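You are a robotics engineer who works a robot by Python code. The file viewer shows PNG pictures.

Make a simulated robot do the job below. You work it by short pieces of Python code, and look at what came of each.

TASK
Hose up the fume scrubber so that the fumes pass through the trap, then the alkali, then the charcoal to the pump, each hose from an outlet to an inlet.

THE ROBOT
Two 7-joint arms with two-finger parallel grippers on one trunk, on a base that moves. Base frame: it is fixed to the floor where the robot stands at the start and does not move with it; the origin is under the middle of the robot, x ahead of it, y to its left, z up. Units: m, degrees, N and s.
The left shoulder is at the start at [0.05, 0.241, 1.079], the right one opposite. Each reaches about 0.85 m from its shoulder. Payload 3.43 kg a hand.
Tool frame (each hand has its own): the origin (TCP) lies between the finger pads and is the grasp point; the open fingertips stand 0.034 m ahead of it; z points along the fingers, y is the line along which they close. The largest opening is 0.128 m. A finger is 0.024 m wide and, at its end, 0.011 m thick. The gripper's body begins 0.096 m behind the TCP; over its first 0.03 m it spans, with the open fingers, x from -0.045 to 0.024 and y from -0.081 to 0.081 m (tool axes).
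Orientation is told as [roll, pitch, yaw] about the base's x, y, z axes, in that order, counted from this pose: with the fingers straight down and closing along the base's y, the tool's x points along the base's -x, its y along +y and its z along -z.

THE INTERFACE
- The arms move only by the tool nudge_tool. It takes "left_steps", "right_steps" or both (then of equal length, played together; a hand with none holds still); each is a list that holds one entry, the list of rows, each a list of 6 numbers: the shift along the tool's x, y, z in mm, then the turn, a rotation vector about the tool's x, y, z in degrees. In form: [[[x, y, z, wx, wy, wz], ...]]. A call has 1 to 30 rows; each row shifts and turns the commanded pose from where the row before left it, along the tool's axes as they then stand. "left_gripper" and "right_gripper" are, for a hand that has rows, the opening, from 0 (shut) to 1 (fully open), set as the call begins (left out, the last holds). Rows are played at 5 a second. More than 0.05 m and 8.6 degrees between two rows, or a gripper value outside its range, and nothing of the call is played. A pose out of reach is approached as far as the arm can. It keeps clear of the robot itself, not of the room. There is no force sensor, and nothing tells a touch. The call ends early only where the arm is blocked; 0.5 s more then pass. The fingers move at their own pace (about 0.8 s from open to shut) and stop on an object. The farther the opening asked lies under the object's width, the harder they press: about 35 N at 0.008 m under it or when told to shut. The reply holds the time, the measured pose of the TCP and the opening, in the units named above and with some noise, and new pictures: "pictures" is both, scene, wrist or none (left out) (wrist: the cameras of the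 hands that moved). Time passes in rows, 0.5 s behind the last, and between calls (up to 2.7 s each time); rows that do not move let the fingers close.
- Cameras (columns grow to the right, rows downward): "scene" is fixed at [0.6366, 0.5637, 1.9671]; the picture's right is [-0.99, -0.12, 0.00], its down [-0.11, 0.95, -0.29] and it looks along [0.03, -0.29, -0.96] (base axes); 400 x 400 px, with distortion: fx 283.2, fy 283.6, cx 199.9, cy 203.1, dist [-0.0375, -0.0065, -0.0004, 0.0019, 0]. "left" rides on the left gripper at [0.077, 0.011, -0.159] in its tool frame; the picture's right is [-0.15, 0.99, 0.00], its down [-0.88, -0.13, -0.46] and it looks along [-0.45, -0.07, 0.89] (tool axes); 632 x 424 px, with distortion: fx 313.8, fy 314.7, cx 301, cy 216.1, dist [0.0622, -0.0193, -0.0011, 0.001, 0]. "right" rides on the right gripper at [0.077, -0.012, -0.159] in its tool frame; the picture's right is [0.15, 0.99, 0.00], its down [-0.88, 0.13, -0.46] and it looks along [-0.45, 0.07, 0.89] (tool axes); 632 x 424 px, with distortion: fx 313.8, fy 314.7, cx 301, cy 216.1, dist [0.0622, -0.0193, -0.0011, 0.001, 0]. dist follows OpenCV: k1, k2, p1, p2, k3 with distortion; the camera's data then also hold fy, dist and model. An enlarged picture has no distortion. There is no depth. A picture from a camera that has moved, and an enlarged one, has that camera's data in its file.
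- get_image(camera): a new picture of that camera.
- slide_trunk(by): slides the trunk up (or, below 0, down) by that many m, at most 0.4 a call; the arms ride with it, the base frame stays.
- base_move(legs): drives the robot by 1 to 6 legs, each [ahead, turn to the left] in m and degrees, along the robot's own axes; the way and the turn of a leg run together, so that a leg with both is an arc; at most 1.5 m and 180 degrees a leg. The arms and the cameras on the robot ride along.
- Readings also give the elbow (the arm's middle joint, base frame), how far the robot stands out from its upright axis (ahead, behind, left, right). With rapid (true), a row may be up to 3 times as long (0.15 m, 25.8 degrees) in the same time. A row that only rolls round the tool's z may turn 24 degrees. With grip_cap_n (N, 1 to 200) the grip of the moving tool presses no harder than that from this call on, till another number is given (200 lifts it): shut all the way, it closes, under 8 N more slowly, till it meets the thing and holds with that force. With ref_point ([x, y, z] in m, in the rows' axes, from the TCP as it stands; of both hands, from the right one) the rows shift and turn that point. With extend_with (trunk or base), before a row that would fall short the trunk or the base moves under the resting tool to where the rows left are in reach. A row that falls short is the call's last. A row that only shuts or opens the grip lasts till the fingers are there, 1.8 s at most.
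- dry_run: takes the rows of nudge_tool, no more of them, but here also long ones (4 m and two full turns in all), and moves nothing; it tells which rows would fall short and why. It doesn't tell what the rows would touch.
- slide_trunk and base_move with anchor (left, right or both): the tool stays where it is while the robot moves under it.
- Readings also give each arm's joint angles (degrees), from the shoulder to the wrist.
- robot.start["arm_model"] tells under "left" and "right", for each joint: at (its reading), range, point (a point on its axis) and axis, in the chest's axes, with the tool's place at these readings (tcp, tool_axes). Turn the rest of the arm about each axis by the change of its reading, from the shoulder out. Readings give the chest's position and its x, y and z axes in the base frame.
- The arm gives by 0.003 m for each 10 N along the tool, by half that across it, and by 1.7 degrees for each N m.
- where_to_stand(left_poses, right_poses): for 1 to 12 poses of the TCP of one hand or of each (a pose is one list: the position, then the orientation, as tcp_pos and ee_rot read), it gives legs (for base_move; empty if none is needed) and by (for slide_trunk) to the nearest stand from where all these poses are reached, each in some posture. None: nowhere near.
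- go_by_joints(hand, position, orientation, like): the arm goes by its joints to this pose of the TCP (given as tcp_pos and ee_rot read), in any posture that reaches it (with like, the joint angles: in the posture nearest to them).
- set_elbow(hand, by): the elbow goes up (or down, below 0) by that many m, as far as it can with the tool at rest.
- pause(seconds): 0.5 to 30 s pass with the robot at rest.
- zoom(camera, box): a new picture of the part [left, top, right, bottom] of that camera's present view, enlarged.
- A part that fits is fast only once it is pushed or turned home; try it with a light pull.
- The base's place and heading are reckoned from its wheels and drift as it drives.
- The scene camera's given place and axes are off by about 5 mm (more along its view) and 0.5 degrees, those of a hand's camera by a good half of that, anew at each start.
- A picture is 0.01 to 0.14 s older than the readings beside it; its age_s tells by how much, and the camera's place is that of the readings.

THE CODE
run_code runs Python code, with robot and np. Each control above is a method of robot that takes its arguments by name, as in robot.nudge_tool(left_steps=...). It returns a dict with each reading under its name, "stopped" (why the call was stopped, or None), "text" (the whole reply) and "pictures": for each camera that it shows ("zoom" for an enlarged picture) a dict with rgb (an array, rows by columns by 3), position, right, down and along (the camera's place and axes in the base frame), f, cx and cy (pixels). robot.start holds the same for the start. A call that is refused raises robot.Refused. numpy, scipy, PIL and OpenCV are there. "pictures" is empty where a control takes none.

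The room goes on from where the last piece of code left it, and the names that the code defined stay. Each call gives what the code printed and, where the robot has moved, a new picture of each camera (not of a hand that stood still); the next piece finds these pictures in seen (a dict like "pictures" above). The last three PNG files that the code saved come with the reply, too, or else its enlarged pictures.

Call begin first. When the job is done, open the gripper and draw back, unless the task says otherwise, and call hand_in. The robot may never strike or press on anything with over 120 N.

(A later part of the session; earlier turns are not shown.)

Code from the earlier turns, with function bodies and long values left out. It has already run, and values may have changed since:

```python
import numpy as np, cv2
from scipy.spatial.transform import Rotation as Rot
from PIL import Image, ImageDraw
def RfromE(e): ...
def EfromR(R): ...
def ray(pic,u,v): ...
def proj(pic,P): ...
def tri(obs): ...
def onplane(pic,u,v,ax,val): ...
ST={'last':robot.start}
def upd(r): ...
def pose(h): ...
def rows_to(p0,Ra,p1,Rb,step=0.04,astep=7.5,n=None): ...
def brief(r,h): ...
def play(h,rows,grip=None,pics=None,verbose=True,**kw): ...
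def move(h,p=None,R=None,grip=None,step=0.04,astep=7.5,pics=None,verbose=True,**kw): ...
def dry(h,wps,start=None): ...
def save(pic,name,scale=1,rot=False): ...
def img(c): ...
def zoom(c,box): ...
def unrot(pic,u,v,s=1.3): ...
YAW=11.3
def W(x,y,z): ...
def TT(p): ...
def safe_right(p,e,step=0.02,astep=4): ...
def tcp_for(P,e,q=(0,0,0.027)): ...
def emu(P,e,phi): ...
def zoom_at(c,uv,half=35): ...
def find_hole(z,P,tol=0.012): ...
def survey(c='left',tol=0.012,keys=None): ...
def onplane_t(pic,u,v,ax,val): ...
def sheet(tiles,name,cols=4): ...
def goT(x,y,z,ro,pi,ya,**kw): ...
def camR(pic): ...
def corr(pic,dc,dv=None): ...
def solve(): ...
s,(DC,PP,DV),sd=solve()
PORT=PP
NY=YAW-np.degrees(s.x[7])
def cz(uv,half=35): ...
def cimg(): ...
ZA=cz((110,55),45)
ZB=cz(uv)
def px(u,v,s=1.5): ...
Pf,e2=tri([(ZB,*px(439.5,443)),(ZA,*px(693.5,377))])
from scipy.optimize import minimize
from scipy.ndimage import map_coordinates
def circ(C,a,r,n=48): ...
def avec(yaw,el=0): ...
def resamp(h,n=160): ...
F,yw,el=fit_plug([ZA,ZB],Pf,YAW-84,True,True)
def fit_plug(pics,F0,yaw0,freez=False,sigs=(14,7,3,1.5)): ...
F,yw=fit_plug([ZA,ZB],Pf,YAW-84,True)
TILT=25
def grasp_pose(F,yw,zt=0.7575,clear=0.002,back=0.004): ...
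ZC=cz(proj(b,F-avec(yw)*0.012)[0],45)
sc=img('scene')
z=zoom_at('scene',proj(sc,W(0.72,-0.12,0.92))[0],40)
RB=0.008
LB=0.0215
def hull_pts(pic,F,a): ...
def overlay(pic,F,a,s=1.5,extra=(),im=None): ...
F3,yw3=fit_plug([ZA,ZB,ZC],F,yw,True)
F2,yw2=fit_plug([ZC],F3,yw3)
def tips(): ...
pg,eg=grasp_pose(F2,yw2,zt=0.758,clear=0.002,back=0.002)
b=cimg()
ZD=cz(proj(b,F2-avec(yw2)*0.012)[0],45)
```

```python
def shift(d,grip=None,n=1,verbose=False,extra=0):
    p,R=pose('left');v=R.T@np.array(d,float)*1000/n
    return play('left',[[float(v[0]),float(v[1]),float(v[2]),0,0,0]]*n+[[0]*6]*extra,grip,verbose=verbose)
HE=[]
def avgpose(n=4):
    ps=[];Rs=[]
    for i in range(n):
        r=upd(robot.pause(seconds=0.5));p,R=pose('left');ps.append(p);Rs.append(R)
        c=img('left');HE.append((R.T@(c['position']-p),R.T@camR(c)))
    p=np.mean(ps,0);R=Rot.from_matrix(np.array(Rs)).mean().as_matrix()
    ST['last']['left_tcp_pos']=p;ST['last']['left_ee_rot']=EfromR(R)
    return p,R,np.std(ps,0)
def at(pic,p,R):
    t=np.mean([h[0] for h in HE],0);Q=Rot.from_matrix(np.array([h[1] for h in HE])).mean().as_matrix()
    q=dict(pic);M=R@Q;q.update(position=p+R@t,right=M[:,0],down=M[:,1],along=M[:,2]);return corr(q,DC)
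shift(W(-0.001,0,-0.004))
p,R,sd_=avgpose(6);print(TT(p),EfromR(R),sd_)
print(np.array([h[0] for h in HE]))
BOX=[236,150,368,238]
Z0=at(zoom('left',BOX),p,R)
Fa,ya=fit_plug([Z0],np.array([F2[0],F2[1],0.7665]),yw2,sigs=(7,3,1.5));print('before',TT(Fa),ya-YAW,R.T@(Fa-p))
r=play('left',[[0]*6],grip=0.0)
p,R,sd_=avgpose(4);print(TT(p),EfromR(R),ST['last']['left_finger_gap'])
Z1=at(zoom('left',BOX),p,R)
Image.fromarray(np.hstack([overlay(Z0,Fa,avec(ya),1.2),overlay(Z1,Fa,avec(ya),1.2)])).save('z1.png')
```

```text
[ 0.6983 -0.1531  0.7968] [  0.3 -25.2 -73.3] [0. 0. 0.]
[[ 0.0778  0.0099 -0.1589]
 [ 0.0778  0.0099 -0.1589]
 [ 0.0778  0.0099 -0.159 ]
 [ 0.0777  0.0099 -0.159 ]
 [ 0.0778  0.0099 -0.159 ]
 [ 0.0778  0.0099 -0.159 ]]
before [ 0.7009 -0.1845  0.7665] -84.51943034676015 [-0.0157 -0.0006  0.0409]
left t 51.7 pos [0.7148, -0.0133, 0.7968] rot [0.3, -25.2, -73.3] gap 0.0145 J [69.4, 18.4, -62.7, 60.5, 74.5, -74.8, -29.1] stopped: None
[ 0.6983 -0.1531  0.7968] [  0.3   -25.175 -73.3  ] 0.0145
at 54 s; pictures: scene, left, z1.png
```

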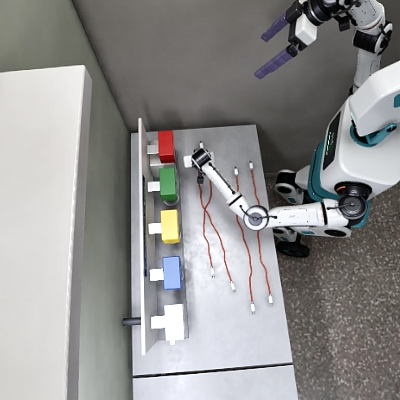

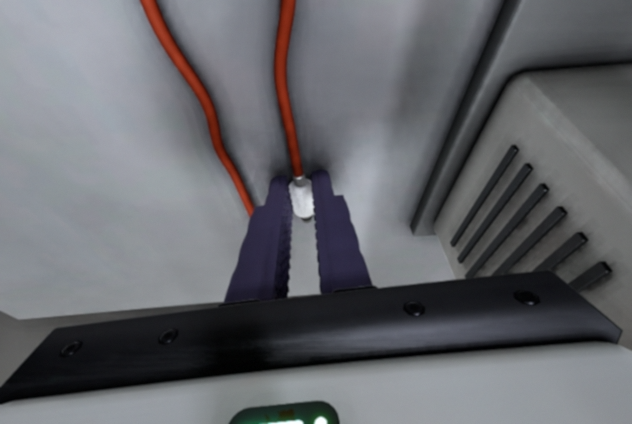

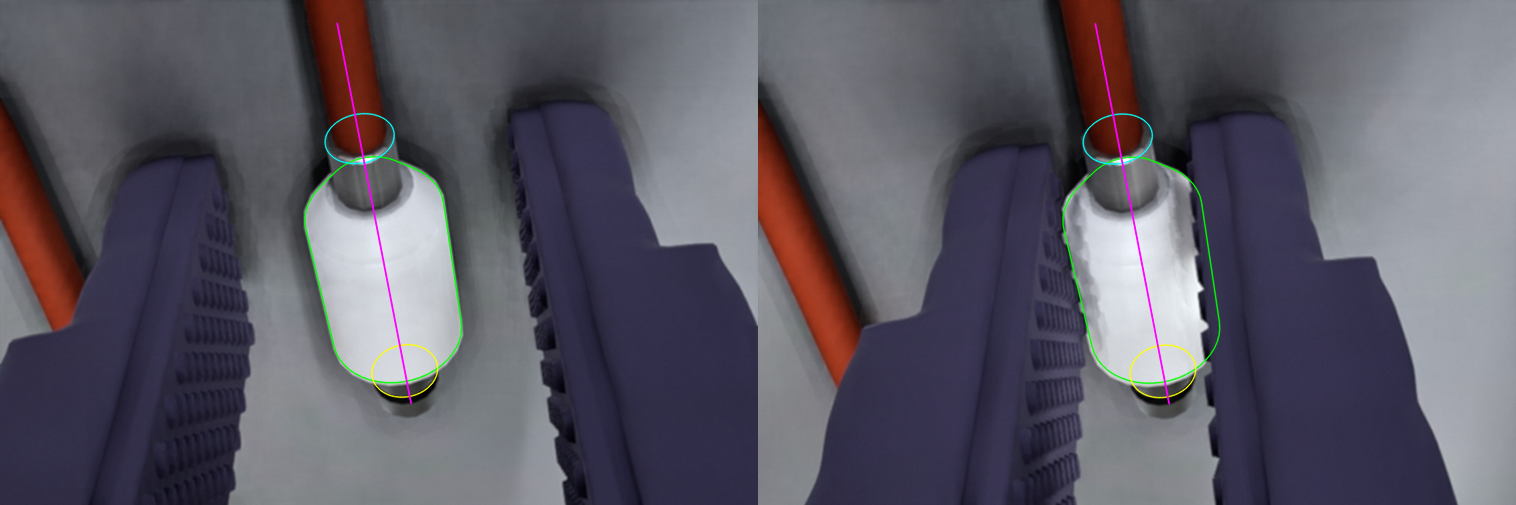

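```python
for th in (17,20,22):
    e=[0,-th,NY]
    print(th,end=' ');dry('left',[(W(0.66,-0.15,0.95),[0,-th,YAW-84]),(W(0.70,-0.15,0.955),e),(PORT['P_in']+avec(NY)*0.006-RfromE(e)@np.array([-0.013,0,0.035]),e)])
```

```text
17 left hand would fall short: row 3 (row 3: the arm is stretched; short by 0.008 m and 0.0 degrees; the last pose is in reach with the trunk moved by 0.05 m; with extend_with the robot looks for a place from which the rows are in reach)
20 every row is in reach
22 every row is in reach
at 54 s; pictures: scene
```

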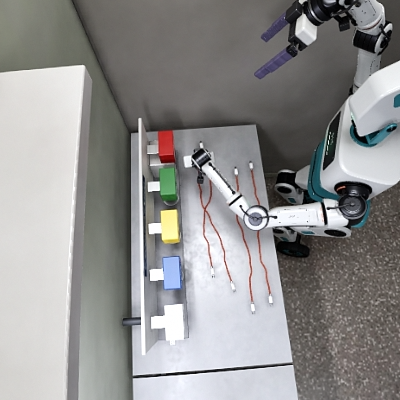

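```python
TILT=22;ZP=0.7662;ZT=ZP-0.008
def look(box=BOX):
    upd(robot.pause(seconds=0.5));return corr(zoom('left',box),DC)
def rel(F,a):
    p,R=pose('left');q=R.T@(F-p);at_=R.T@a
    up=np.cross(at_,[0,1,0]);up*=-np.sign(up[2])
    Fc=np.array([-0.012,0,0.034])-q;Lc=np.array([0.012,0,0.034])-q
    print('plug in tool mm',q*1000,'axis',at_,'| front corner along %.1f up %.1f | low corner up %.1f'%(Fc@at_*1000,Fc@up*1000,Lc@up*1000))
    return q,at_
play('left',[[0]*6],grip=0.25,verbose=False)
Z=look();Fa,ya=fit_plug([Z],np.array([Fa[0],Fa[1],ZP]),ya,sigs=(7,3,1.5));print(TT(Fa),ya-YAW)
pg,eg=grasp_pose(Fa,ya,zt=ZT,clear=0.0005,back=0.0015)
r=move('left',pg,eg,step=0.003,astep=1.5)
Z=look();Fa,ya=fit_plug([Z],Fa,ya,sigs=(7,3,1.5));print(TT(Fa),ya-YAW,TT(pg),TT(pose('left')[0]))
Q,AX=rel(Fa,avec(ya))
Image.fromarray(overlay(Z,Fa,avec(ya),1.5,tips())).save('z1.png')
```

```text
[ 0.7006 -0.1848  0.7662] -84.65266551982589
left t 56.0 pos [0.716, -0.0179, 0.7955] rot [-0.2, -21.7, -73.0] gap 0.0326 J [71.6, 14.8, -63.9, 55.4, 74.0, -77.4, -29.4] stopped: None
[ 0.7006 -0.1846  0.7662] -84.59845162916655 [ 0.6983 -0.1596  0.7947] [ 0.6986 -0.1581  0.7954]
plug in tool mm [-13.8919  -0.5594  36.9564] axis [-0.9291 -0.0063  0.3697] | front corner along -2.9 up 2.0 | low corner up -6.8
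at 57 s; pictures: scene, left, z1.png
```

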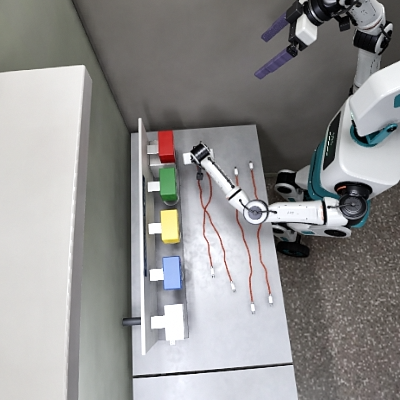

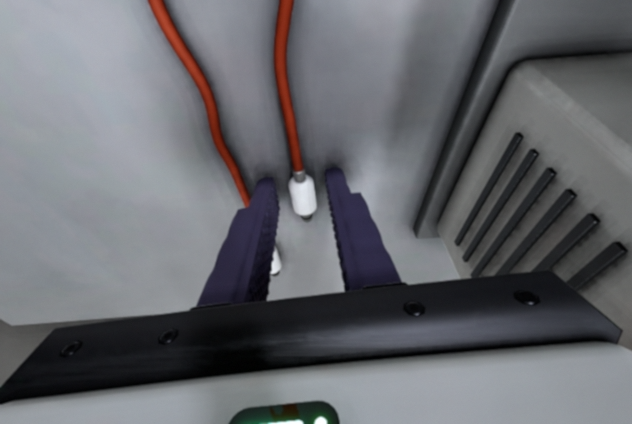

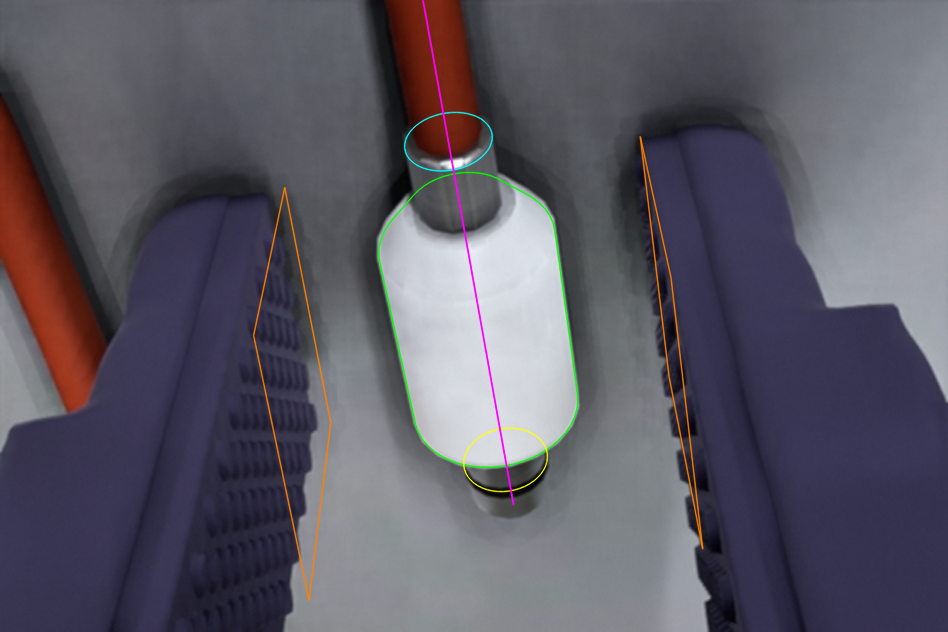

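```python
shift(avec(ya)*0.0007+[0,0,-0.001])
Z=look();Fa,ya=fit_plug([Z],Fa,ya,sigs=(7,3,1.5));Q,AX=rel(Fa,avec(ya))
r=play('left',[[0]*6],grip=0.0)
def inhand(Z,extra=(),s=1.2):
    p,R=pose('left');return overlay(Z,p+R@Q,R@AX,s,extra)
Z1=look();i1=inhand(Z1)
shift(W(-0.01,0,0.04),n=3)
shift(W(-0.035,0.01,0.08),n=4,verbose=True)
Z2=look();i2=inhand(Z2)
Image.fromarray(np.hstack([i1,i2])).save('z1.png')
```

```text
plug in tool mm [-13.8108  -0.5838  36.9242] axis [-0.9291 -0.0062  0.3697] | front corner along -2.8 up 2.0 | low corner up -6.8
left t 58.2 pos [0.7154, -0.0196, 0.7956] rot [0.0, -21.7, -73.4] gap 0.0143 J [71.6, 14.6, -64.0, 55.2, 73.9, -77.3, -29.8] stopped: None
left t 61.1 pos [0.6695, -0.0203, 0.9133] rot [0.0, -21.9, -73.5] gap 0.0143 J [79.5, 20.2, -61.4, 72.8, 78.6, -89.3, -16.2] stopped: None
at 62 s; pictures: scene, left, z1.png
```

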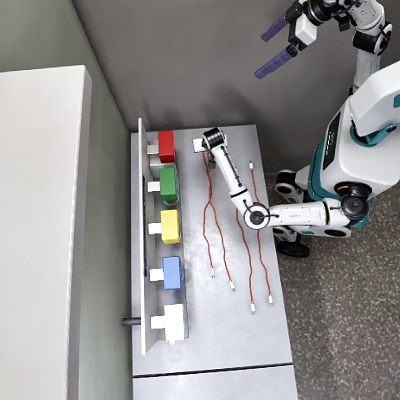

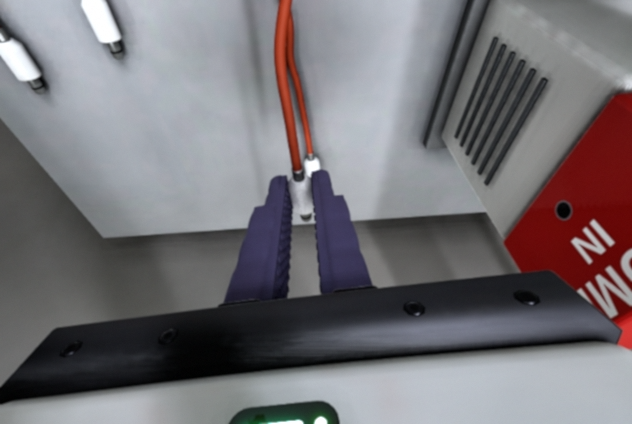

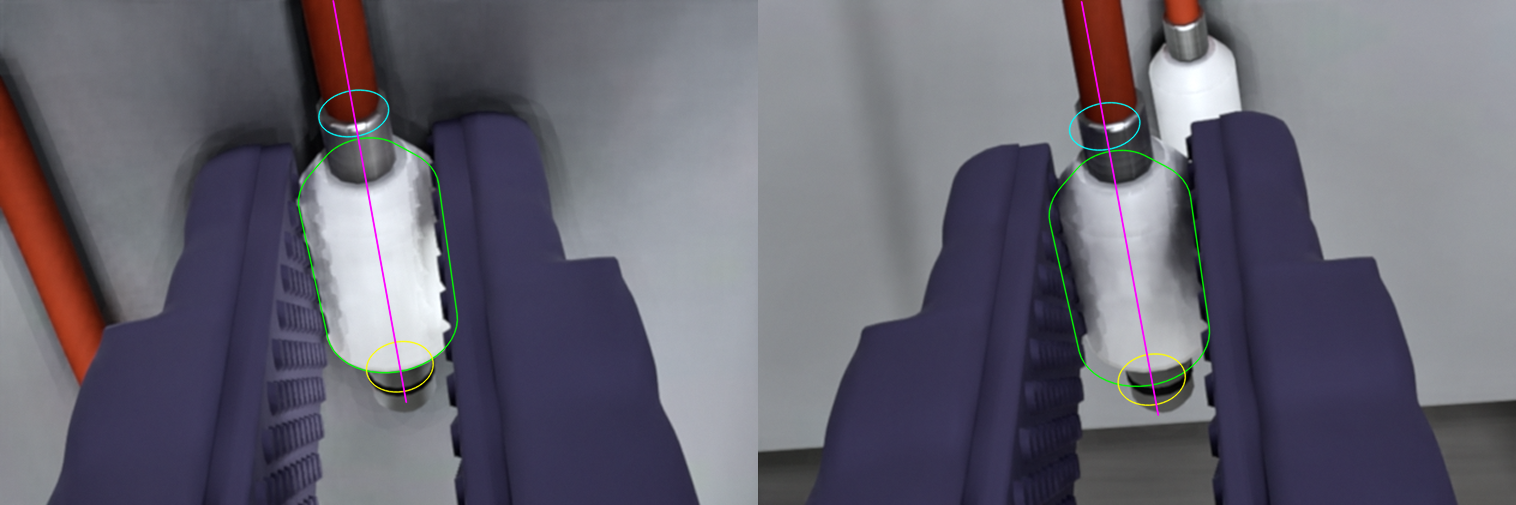

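```python
def look(box=BOX):
    upd(robot.pause(seconds=0.5));return at(zoom('left',box),*pose('left'))
N=avec(NY);LAT=np.cross([0,0,1],N)
def ins_pose(k,gap):
    th=np.degrees(np.arctan2(AX[2],-AX[0]));e=[0,-th,NY]
    return PORT[k]-N*gap-RfromE(e)@Q,e
def hole_circ(P): return circ(P,N,0.0045)
BOX2=[236,170,368,258]
def measure(k,name='z1.png',box=BOX2,find=True):
    Z=look(box);p,R=pose('left');F=p+R@Q;a=R@AX
    d=F-PORT[k];print('kin: gap %.1f lat %.1f up %.1f | axis yaw err %.1f elev %.1f'%(-d@N*1000,d@LAT*1000,d[2]*1000,np.degrees(np.arcsin(a@LAT)),np.degrees(np.arcsin(a[2]))))
    out=None
    if find:
        b=find_hole(Z,PORT[k],0.005)
        if b is not None:
            o,dd=ray(Z,*b[1]);H=o+dd*((PORT[k]-o)@N)/(dd@N);d=F-H
            print('vis: gap %.1f lat %.1f up %.1f'%(-d@N*1000,d@LAT*1000,d[2]*1000),'dia',b[2]*1000);out=d
    im=overlay(Z,F,a,1.5,[hole_circ(PORT[k])])
    if name: Image.fromarray(im).save(name)
    return out,im
p1,e1=ins_pose('P_in',0.09);r=move('left',p1,e1,step=0.02,astep=6)
p1,e1=ins_pose('P_in',0.035);r=move('left',p1,e1,step=0.015)
d,_=measure('P_in')
rr=img('right');z=zoom_at('right',proj(rr,PORT['P_in']-N*0.03)[0]);save(z,'z2.png',1.2)
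```

```text
left t 65.0 pos [0.6884, -0.0127, 0.9549] rot [0.0, -21.7, 11.3] gap 0.0143 J [87.2, 8.1, -65.9, 68.6, 56.2, -105.2, 71.4] stopped: None
left t 66.3 pos [0.7446, -0.0029, 0.9534] rot [0.0, -21.6, 11.2] gap 0.0143 J [89.7, 3.8, -66.0, 50.9, 54.4, -98.1, 60.3] stopped: None
kin: gap 33.9 lat 0.3 up -1.0 | axis yaw err -0.2 elev -0.1
vis: gap 33.9 lat 1.6 up -1.3 dia [6.734  8.6902]
at 67 s; pictures: scene, left, z1.png, z2.png
```

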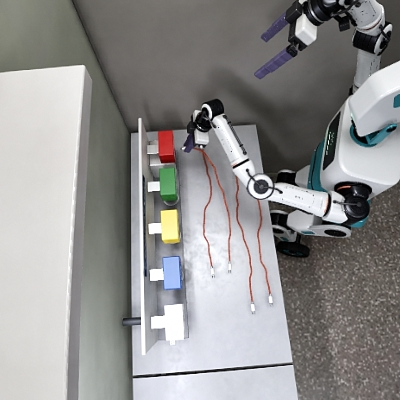

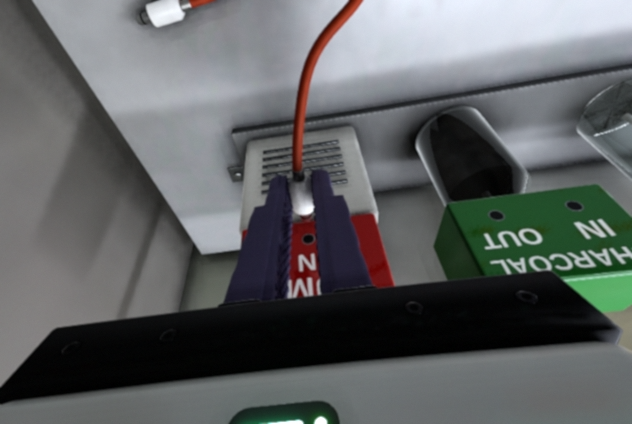

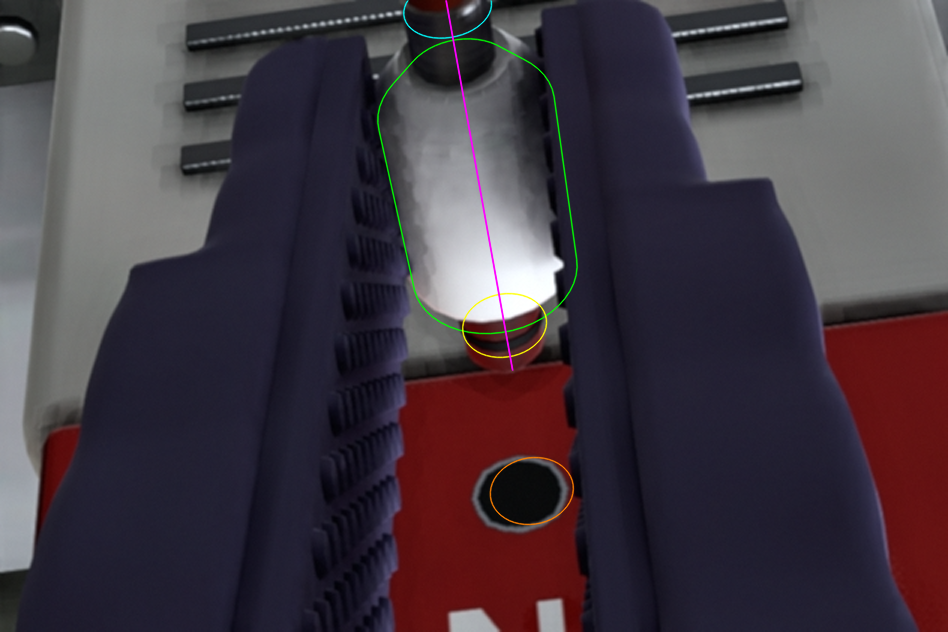

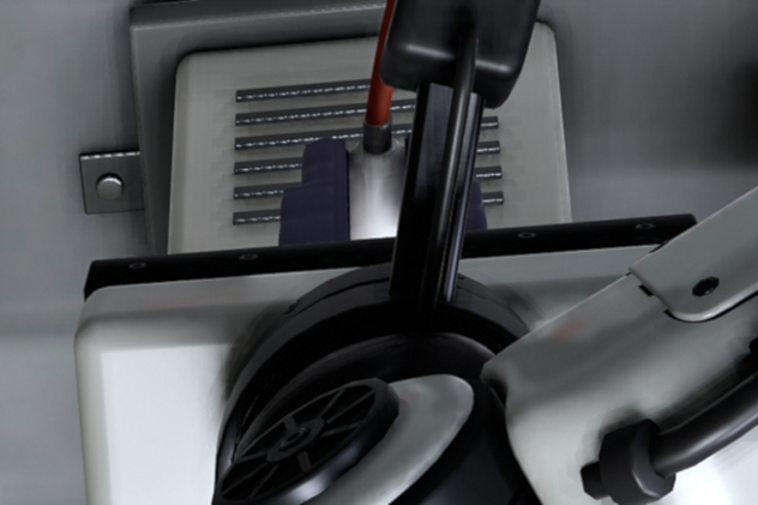

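```python
def to_tool(pic,F,a):
    Rc=camR(pic);c0=at(pic,np.zeros(3),np.eye(3));M=camR(c0)
    return c0['position']+M@(Rc.T@(F-pic['position'])),M@(Rc.T@a)
Q,AX=to_tool(Z,Fa,avec(ya));print(Q,AX)
d,_=measure('P_in',None)
shift(-d-N*0.019,n=3)
d,_=measure('P_in')
def scz(P,name,half=18):
    sc=img('scene');z=zoom_at('scene',proj(sc,P)[0],half);save(z,name,1.5);return z
scz(PORT['P_in']-N*0.015,'z2.png')
```

```text
[-0.0131 -0.0004  0.0376] [-0.9295 -0.0054  0.3687]
kin: gap 34.3 lat 0.6 up -1.9 | axis yaw err -0.1 elev -0.0
vis: gap 34.3 lat 1.8 up -2.2 dia [6.7333 8.684 ]
kin: gap 20.4 lat -2.2 up -0.2 | axis yaw err -0.1 elev -0.0
vis: gap 20.4 lat 0.0 up 0.1 dia [5.7798 8.8407]
at 69 s; pictures: scene, left, z1.png, z2.png
```

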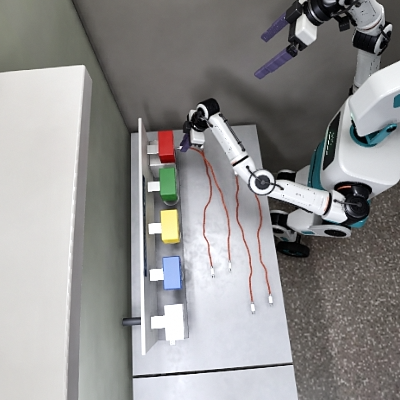

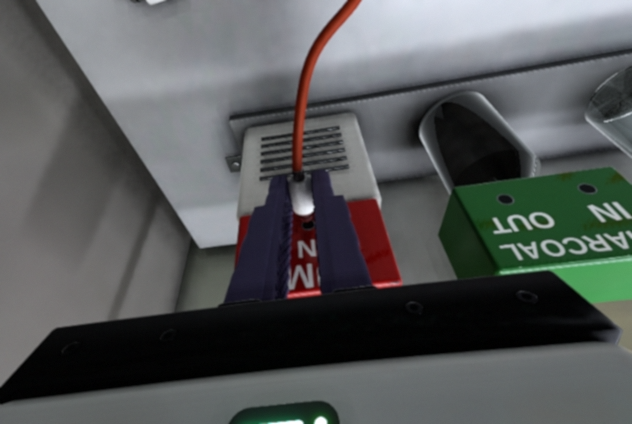

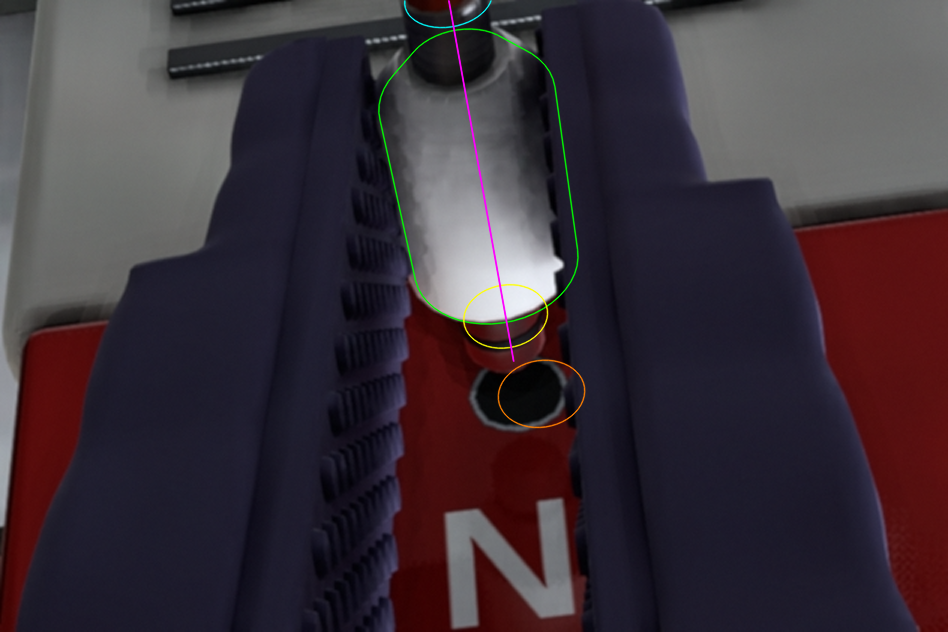

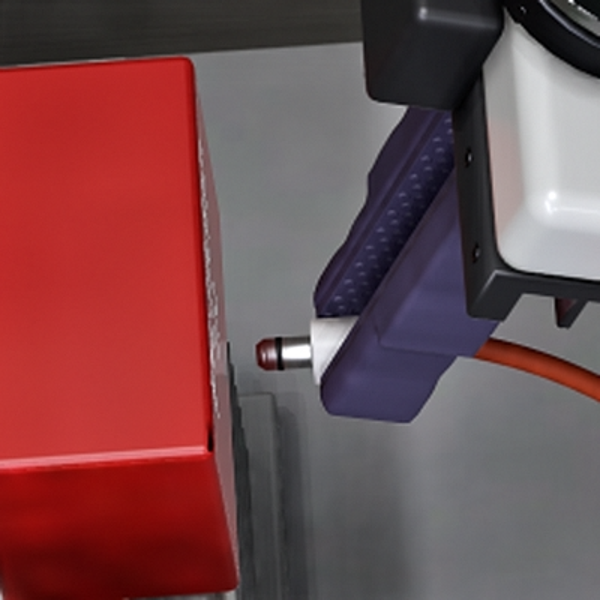

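```python
shift(N*0.012+[0,0,-0.0004],n=6)
d,_=measure('P_in',find=False);scz(PORT['P_in']-N*0.015,'z2.png');print(ST['last']['left_finger_gap'])
```

```text
kin: gap 9.1 lat -2.1 up -1.4 | axis yaw err -0.1 elev -0.4
0.0143
at 71 s; pictures: scene, left, z1.png, z2.png
```

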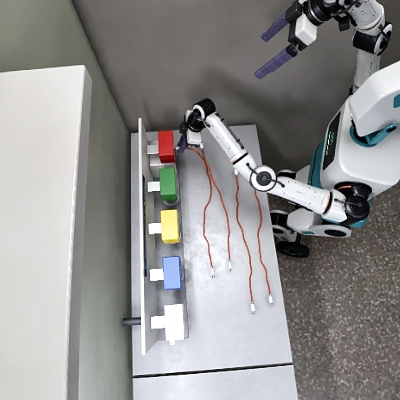

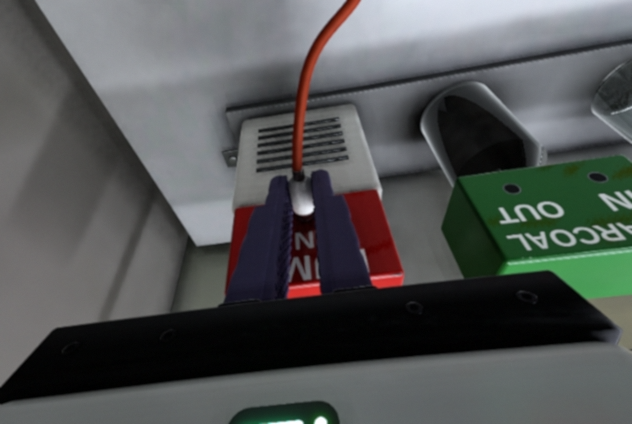

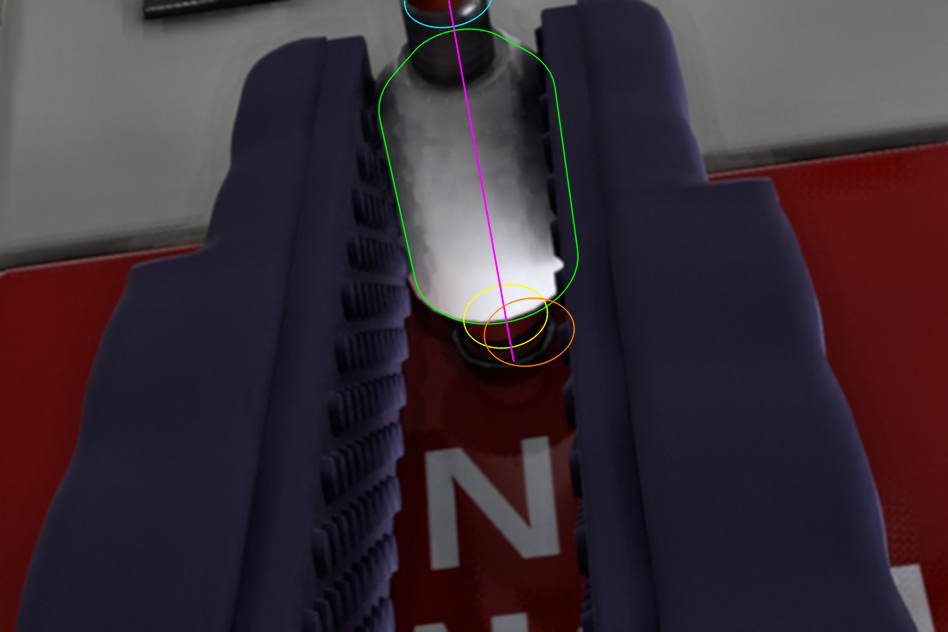

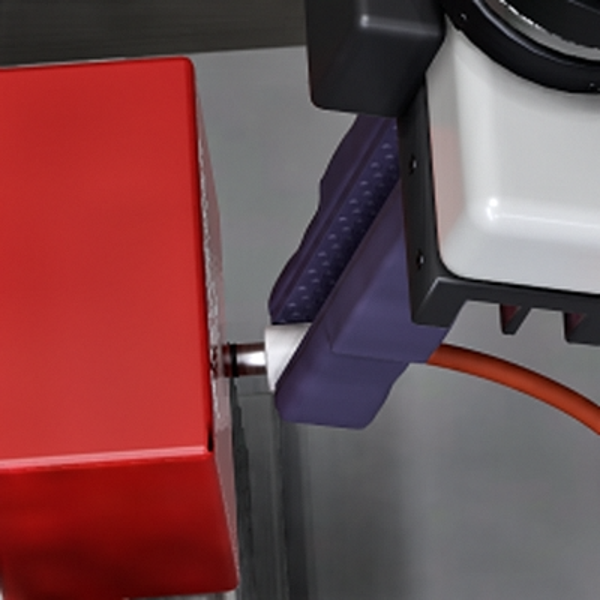

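```python
def gapnow(k):
    p,R=pose('left');d=p+R@Q-PORT[k];return np.array([-d@N,d@LAT,d[2]])*1000,EfromR(R)
for i,s_ in enumerate([0.004,0.003,0.003,0.002,0.002]):
    shift(N*s_+[0,0,0.0001],n=2);print(s_,*gapnow('P_in'),ST['last']['left_finger_gap'])
d,_=measure('P_in',find=False);scz(PORT['P_in']-N*0.015,'z2.png');
```

```text
0.004 [ 4.9115 -1.6172 -0.3475] [ -0.1 -21.2  11.3] 0.0143
0.003 [ 3.4764 -2.8251 -1.883 ] [  0.  -20.9  11.2] 0.0143
0.003 [ 2.3627 -1.1405 -2.1621] [  0.1 -20.5  11.3] 0.0143
0.002 [ 2.663  -2.8398 -1.8073] [  0.3 -20.4  11.2] 0.0143
0.002 [-2.0285 -1.9499 -1.317 ] [ -0.  -20.6  11.3] 0.0143
kin: gap -2.1 lat -2.0 up -1.3 | axis yaw err -0.0 elev -1.0
at 74 s; pictures: scene, left, z1.png, z2.png
```

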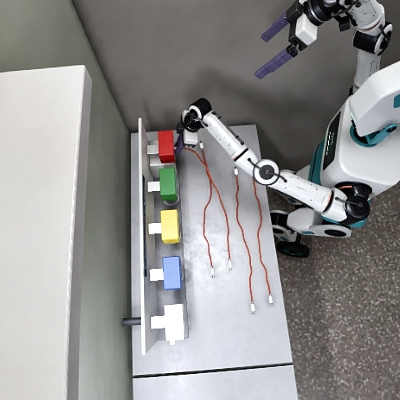

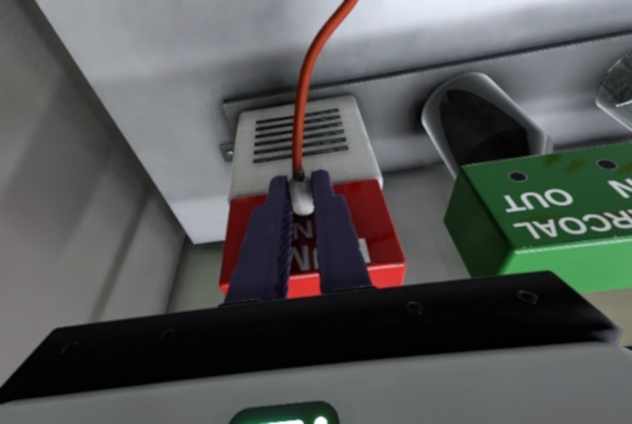

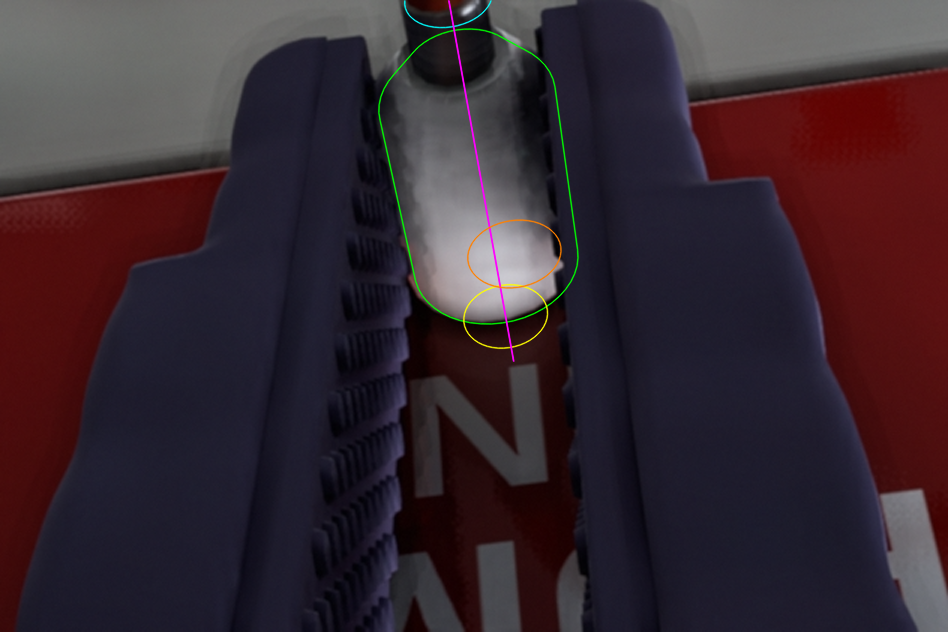

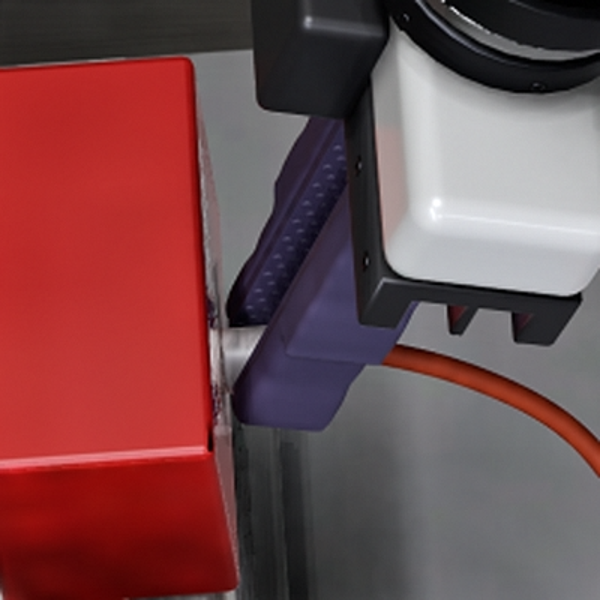

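```python
def sczim(P,half=12):
    sc=img('scene');z=zoom_at('scene',proj(sc,P)[0],half);return z['rgb']
ims=[sczim(PORT['P_in']-N*0.015)]
for s_ in [-0.003,-0.003]:
    shift(N*s_,n=2);print(s_,*gapnow('P_in'));ims.append(sczim(PORT['P_in']-N*0.015))
shift(N*0.003,n=2);print(*gapnow('P_in'));ims.append(sczim(PORT['P_in']-N*0.015))
sheet(ims,'z1.png',4)
```

```text
-0.003 [-2.1615 -1.8766 -1.4382] [ -0.  -21.   11.2]
-0.003 [-2.2236 -2.1773 -2.1672] [  0.  -21.6  11.1]
[-2.2094 -2.1503 -2.0488] [  0.1 -21.2  11.1]
at 76 s; pictures: scene, z1.png
```

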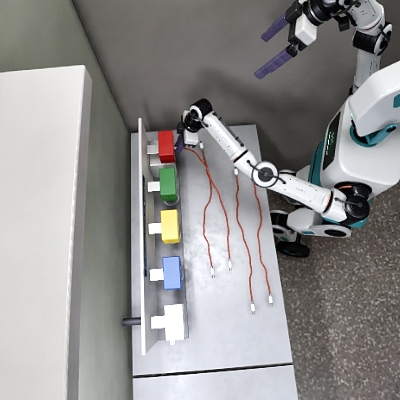

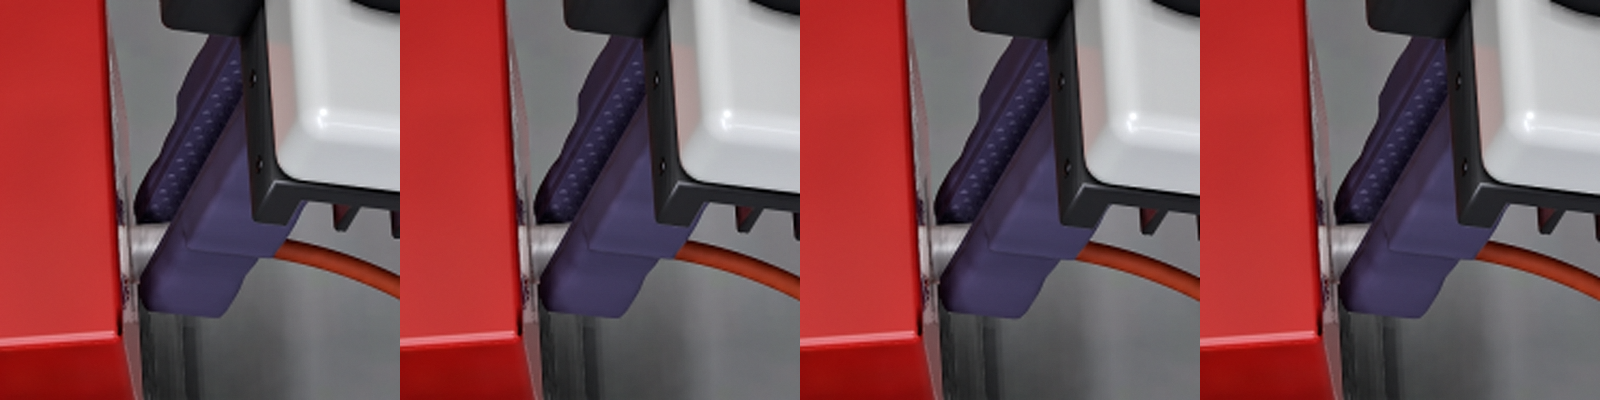

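```python
shift(-N*0.0065,n=3);print(*gapnow('P_in'));ims=[sczim(PORT['P_in']-N*0.015)]
shift(N*0.0045,n=2);print(*gapnow('P_in'))
g=gapnow('P_in')[0]
if g[0]<-0.8:
    play('left',[[0]*6],grip=0.25,verbose=False);print(*gapnow('P_in'))
    shift(-N*0.012+[0,0,0.03],n=3)
    shift(-N*0.05+[0,0,0.02],n=3,verbose=True)
    ims.append(sczim(PORT['P_in']-N*0.015))
sheet(ims,'z1.png',2)
```

```text
[-1.9611 -2.0487 -2.184 ] [ -0.1 -22.   11.1]
[-1.7719 -2.0093 -2.1037] [  0.1 -21.3  11.2]
[-1.8504 -1.7419  1.4703] [ -0.1 -21.9  11.3]
left t 80.4 pos [0.7189, -0.0099, 1.0047] rot [-0.1, -22.0, 11.3] gap 0.0324 J [94.1, 4.1, -64.7, 55.3, 57.1, -104.4, 63.2] stopped: None
at 80 s; pictures: scene, left, z1.png
```

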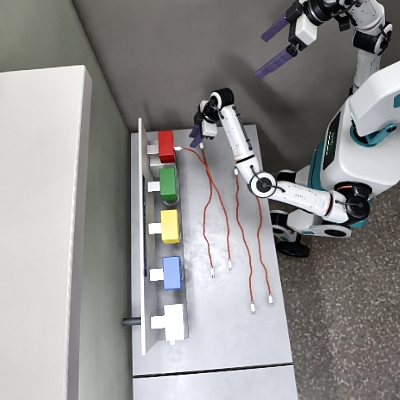

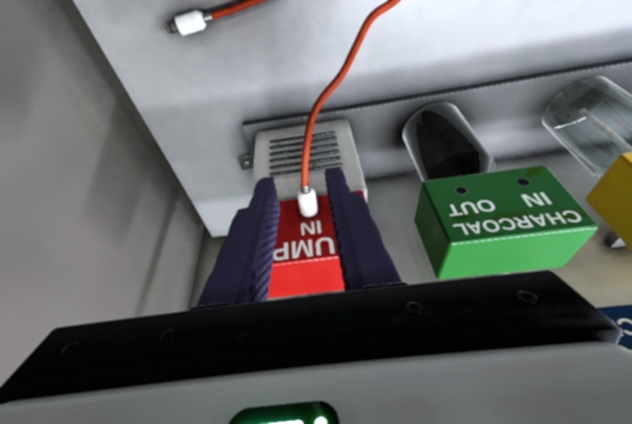

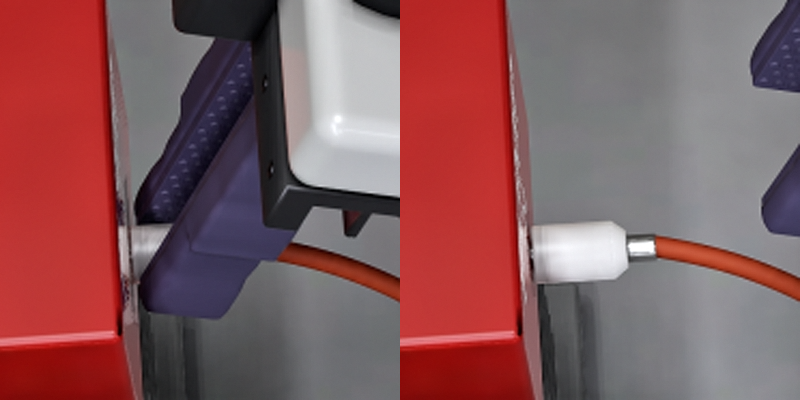

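```python
ZP=0.7675;ZT=0.7595
def scene_guess(u0,v0,u1,v1,z):
    # body centre -> tip direction, pixels in a 1.5x picture z
    A=onplane(z,*px(u0,v0),2,ZP);Bq=onplane(z,*px(u1,v1),2,ZP);return A,np.degrees(np.arctan2(*(Bq-A)[1::-1]))
ZS=zoom('scene',[195,240,275,320]);save(ZS,'z1.png',1.5)
print(TT(onplane(seen['scene'],230,267,2,ZP)),TT(onplane(seen['scene'],212,271,2,ZP)))
dry('left',[(W(0.62,0.1,0.98),[0,-22,YAW+20]),(W(0.60,0.30,0.9),[0,-22,YAW+90]),(W(0.60,0.32,0.795),[0,-22,YAW+90]),(W(0.60,0.25,0.95),[0,-22,YAW+90]),(W(0.70,0.0,0.955),[0,-22,YAW])])
```

```text
[0.6027 0.3458 0.7675] [0.6787 0.3559 0.7675]
every row is in reach
at 80 s; pictures: scene, z1.png
```

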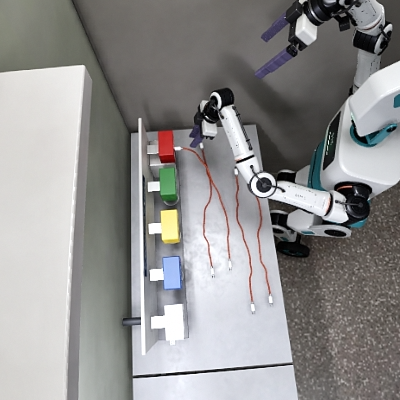

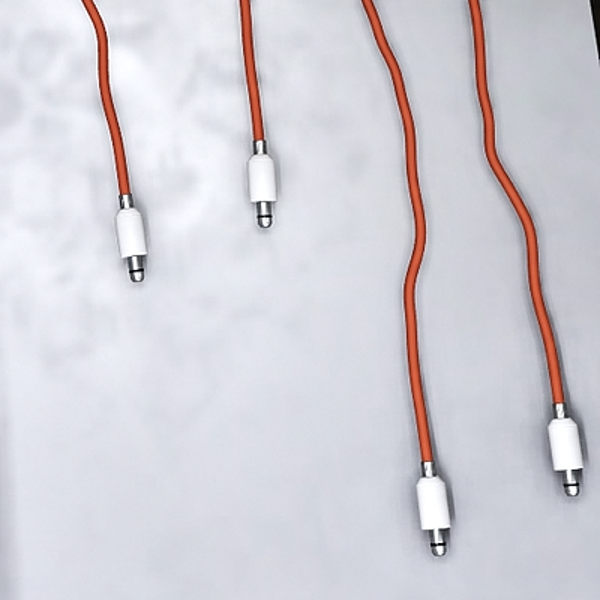

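```python
Fg,yg=scene_guess(263,201,264.5,228,ZS);_,yg=scene_guess(260,145,264.5,228,ZS);print(TT(Fg),yg-YAW)
def lookat(P,half=45):
    upd(robot.pause(seconds=0.5));b=at(img('left'),*pose('left'));return at(zoom_at('left',proj(b,P)[0],half),*pose('left'))
def coarse(Z,F0,y0,rng=0.012):
    g=Z['rgb'].astype(np.float32).min(2);g=cv2.GaussianBlur(np.maximum(g,np.median(g)*0.9),(0,0),5);best=None
    for dy in (-12,0,12):
      for dx in np.arange(-rng,rng+1e-6,0.0015):
        for dyy in np.arange(-rng,rng+1e-6,0.0015):
            F=F0+[dx,dyy,0];q,nn=resamp(hull_pts(Z,F,avec(y0+dy)),60)
            v=np.mean(map_coordinates(g,(q-nn*6)[:,::-1].T,order=1,mode='nearest')-map_coordinates(g,(q+nn*6)[:,::-1].T,order=1,mode='nearest'))
            if best is None or v>best[0]: best=(v,F,y0+dy)
    return best[1],best[2]
def hover(Fg,yg,h=0.05,grip=0.25,name='z1.png'):
    global Fa,ya,Z
    pg,eg=grasp_pose(Fg,yg,zt=ZT,clear=0.0005,back=0.002)
    r=move('left',pg+[0,0,h],eg,grip=grip,step=0.025,astep=6);print('elbow',TT(r['left_elbow']))
    Z=lookat(Fg-avec(yg)*0.01);F,y=coarse(Z,np.array([Fg[0],Fg[1],ZP]),yg);Fa,ya=fit_plug([Z],F,y,sigs=(5,3,1.5));print(TT(Fa),ya-YAW)
    Image.fromarray(overlay(Z,Fa,avec(ya),1.5)).save(name)
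r=goT(0.62,0.1,0.98,0,-22,20,step=0.03,astep=6)
hover(Fg,yg)
```

```text
[0.602  0.3459 0.7675] 86.70176360415235
left t 82.6 pos [0.5897, 0.2207, 0.9812] rot [-0.2, -21.5, 30.9] gap 0.0324 J [105.3, 52.5, -85.7, 111.6, 83.1, -104.8, 96.1] stopped: None
left t 85.5 pos [0.5258, 0.4326, 0.8469] rot [0.3, -22.5, 97.9] gap 0.0324 J [90.7, 77.2, -93.6, 109.4, 74.5, -104.3, 137.9] stopped: None
elbow [0.3993 0.458  1.08  ]
[0.5989 0.3349 0.7675] 87.27426166828457
at 86 s; pictures: scene, left, z1.png
```

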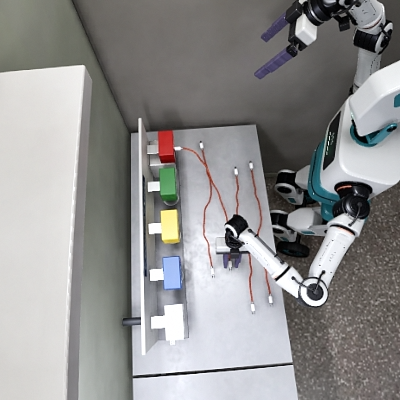

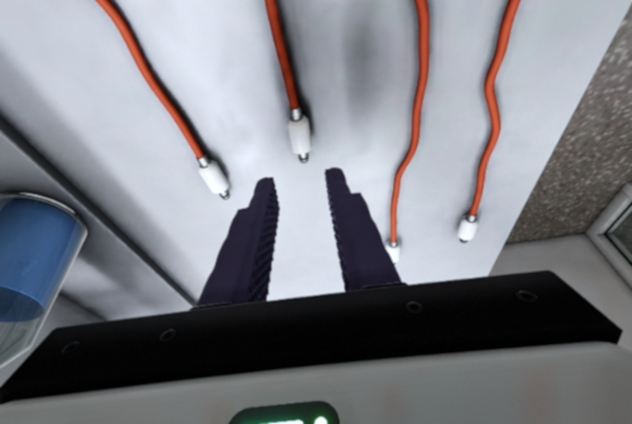

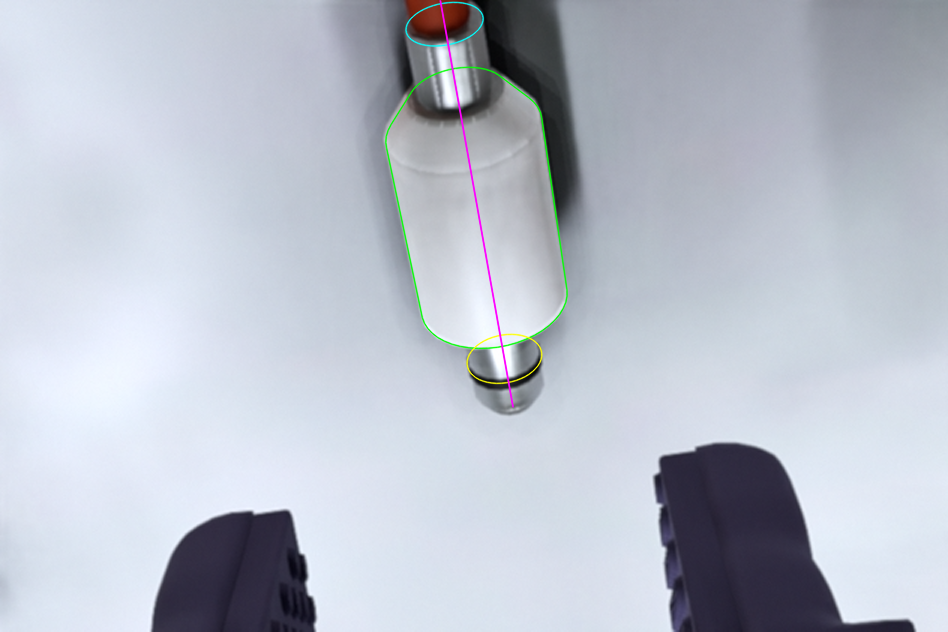

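```python
def rel(F,a):
    p,R=pose('left');q=R.T@(F-p);at_=R.T@a
    up=np.cross(at_,[0,1,0]);up*=-np.sign(up[2])
    Fc=np.array([-0.012,0,0.034])-q;Lc=np.array([0.012,0,0.034])-q
    print('plug in tool mm',q*1000,'axis',at_,'| front corner along %.1f up %.1f | low corner up %.1f'%(Fc@at_*1000,Fc@up*1000,Lc@up*1000))
    return q,at_
def descend(name='z1.png'):
    global Fa,ya,Z,Q,AX,ZH
    ZH=Z
    pg,eg=grasp_pose(Fa,ya,zt=ZT,clear=0.0003,back=0.002)
    move('left',pg+[0,0,0.006],eg,step=0.015,verbose=False)
    Z=look();Fa,ya=fit_plug([Z],Fa,ya,sigs=(7,3,1.5))
    pg,eg=grasp_pose(Fa,ya,zt=ZT,clear=0.0003,back=0.002)
    move('left',pg-RfromE(eg)@[0,-0.0004,0],eg,step=0.003)
    Z=look();Fa,ya=fit_plug([Z],Fa,ya,sigs=(7,3,1.5));print(TT(Fa),ya-YAW,'want',TT(pg),'is',TT(pose('left')[0]))
    Q,AX=rel(Fa,avec(ya))
    Image.fromarray(overlay(Z,Fa,avec(ya),1.5)).save(name)
descend()
print(fit_plug([ZH,Z],Fa,ya,True,sigs=(3,1.5)))
```

```text
left t 88.4 pos [0.5229, 0.4199, 0.7951] rot [0.0, -22.1, 98.5] gap 0.0324 J [86.3, 75.3, -97.8, 109.2, 71.7, -97.1, 142.4] stopped: None
[0.5966 0.3334 0.7675] 87.74820276584752 want [0.5963 0.3098 0.7958] is [0.5952 0.3094 0.7951]
plug in tool mm [-11.8813  -0.2974  34.6131] axis [-0.9265  0.0096  0.3762] | front corner along -0.1 up 0.6 | low corner up -8.4
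(array([0.5198, 0.4435, 0.7678]), np.float64(99.12343213755155))
at 89 s; pictures: scene, left, z1.png
```

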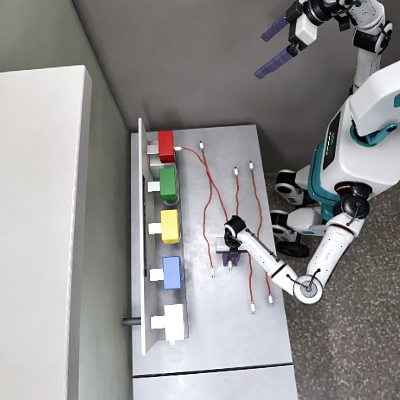

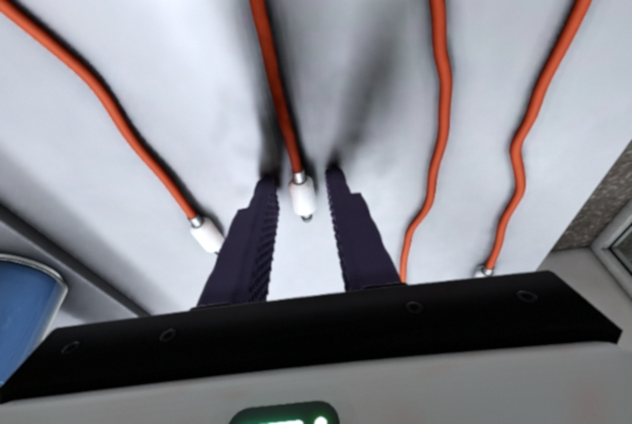

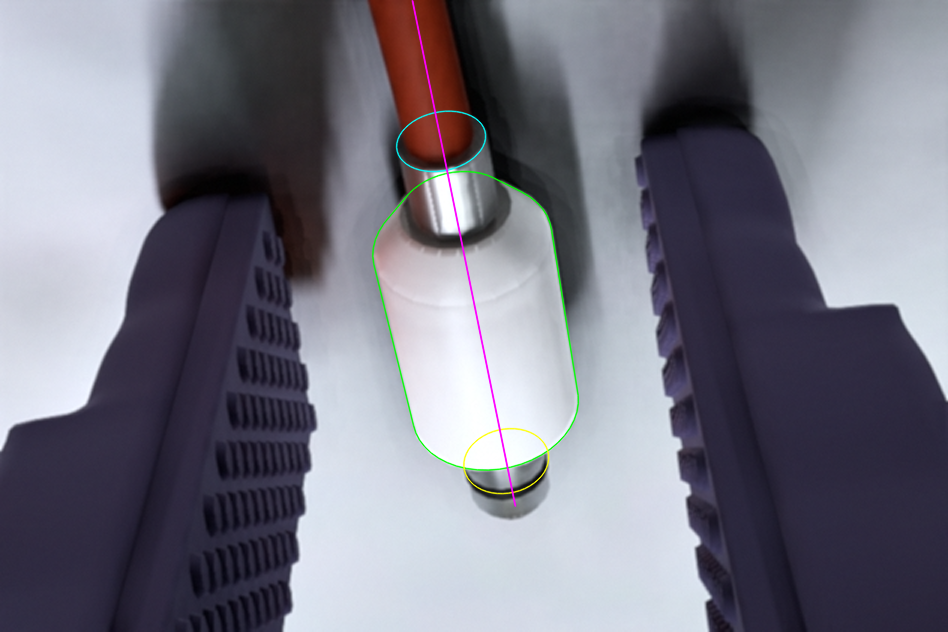

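```python
def close_lift(h=0.06,name='z1.png'):
    global Fa,ya,Z,Q,AX
    Z=look();Fa,ya=fit_plug([Z],Fa,ya,sigs=(5,3,1.5));Q,AX=rel(Fa,avec(ya));AX[1]=0;AX/=np.linalg.norm(AX)
    r=play('left',[[0]*6],grip=0.0,verbose=False);print('gap',r['left_finger_gap'])
    i1=inhand(look())
    shift([0,0,h],n=4);print('gap',ST['last']['left_finger_gap'])
    i2=inhand(look());Image.fromarray(np.hstack([i1,i2])).save(name)
shift(-avec(ya)*0.001)
close_lift()
r=goT(0.60,0.22,0.94,0,-22,70,step=0.02,astep=6)
r=goT(0.62,0.08,0.96,0,-22,25,step=0.02,astep=6)
p1,e1=ins_pose('C_out',0.09);r=move('left',p1,e1,step=0.02,astep=6)
p1,e1=ins_pose('C_out',0.03);r=move('left',p1,e1,step=0.015)
d,_=measure('C_out','z2.png');scz(PORT['C_out']-N*0.015,'z3.png');
```

```text
plug in tool mm [-11.873   -0.3297  34.655 ] axis [-0.9258  0.0098  0.3778] | front corner along -0.1 up 0.7 | low corner up -8.4
gap 0.0142
gap 0.0142
left t 94.7 pos [0.5451, 0.3342, 0.9403] rot [0.0, -22.2, 81.6] gap 0.0142 J [109.0, 63.4, -98.0, 111.9, 86.0, -111.7, 135.8] stopped: None
left t 96.9 pos [0.5911, 0.1988, 0.9595] rot [-0.1, -21.9, 36.3] gap 0.0142 J [110.3, 47.7, -96.1, 110.6, 84.6, -100.0, 105.7] stopped: None
left t 98.6 pos [0.6659, 0.1248, 0.9532] rot [0.1, -22.5, 10.6] gap 0.0142 J [105.9, 36.7, -95.1, 94.4, 81.0, -88.6, 77.0] stopped: None
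left t 100.0 pos [0.7237, 0.1328, 0.9503] rot [-0.3, -22.1, 11.4] gap 0.0142 J [104.0, 32.7, -95.5, 79.4, 81.0, -85.3, 67.2] stopped: None
kin: gap 30.6 lat -1.6 up -2.3 | axis yaw err 0.2 elev -0.1
vis: gap 30.6 lat 1.5 up -2.2 dia [6.4777 8.4356]
at 101 s; pictures: scene, left, z1.png, z2.png, z3.png
```

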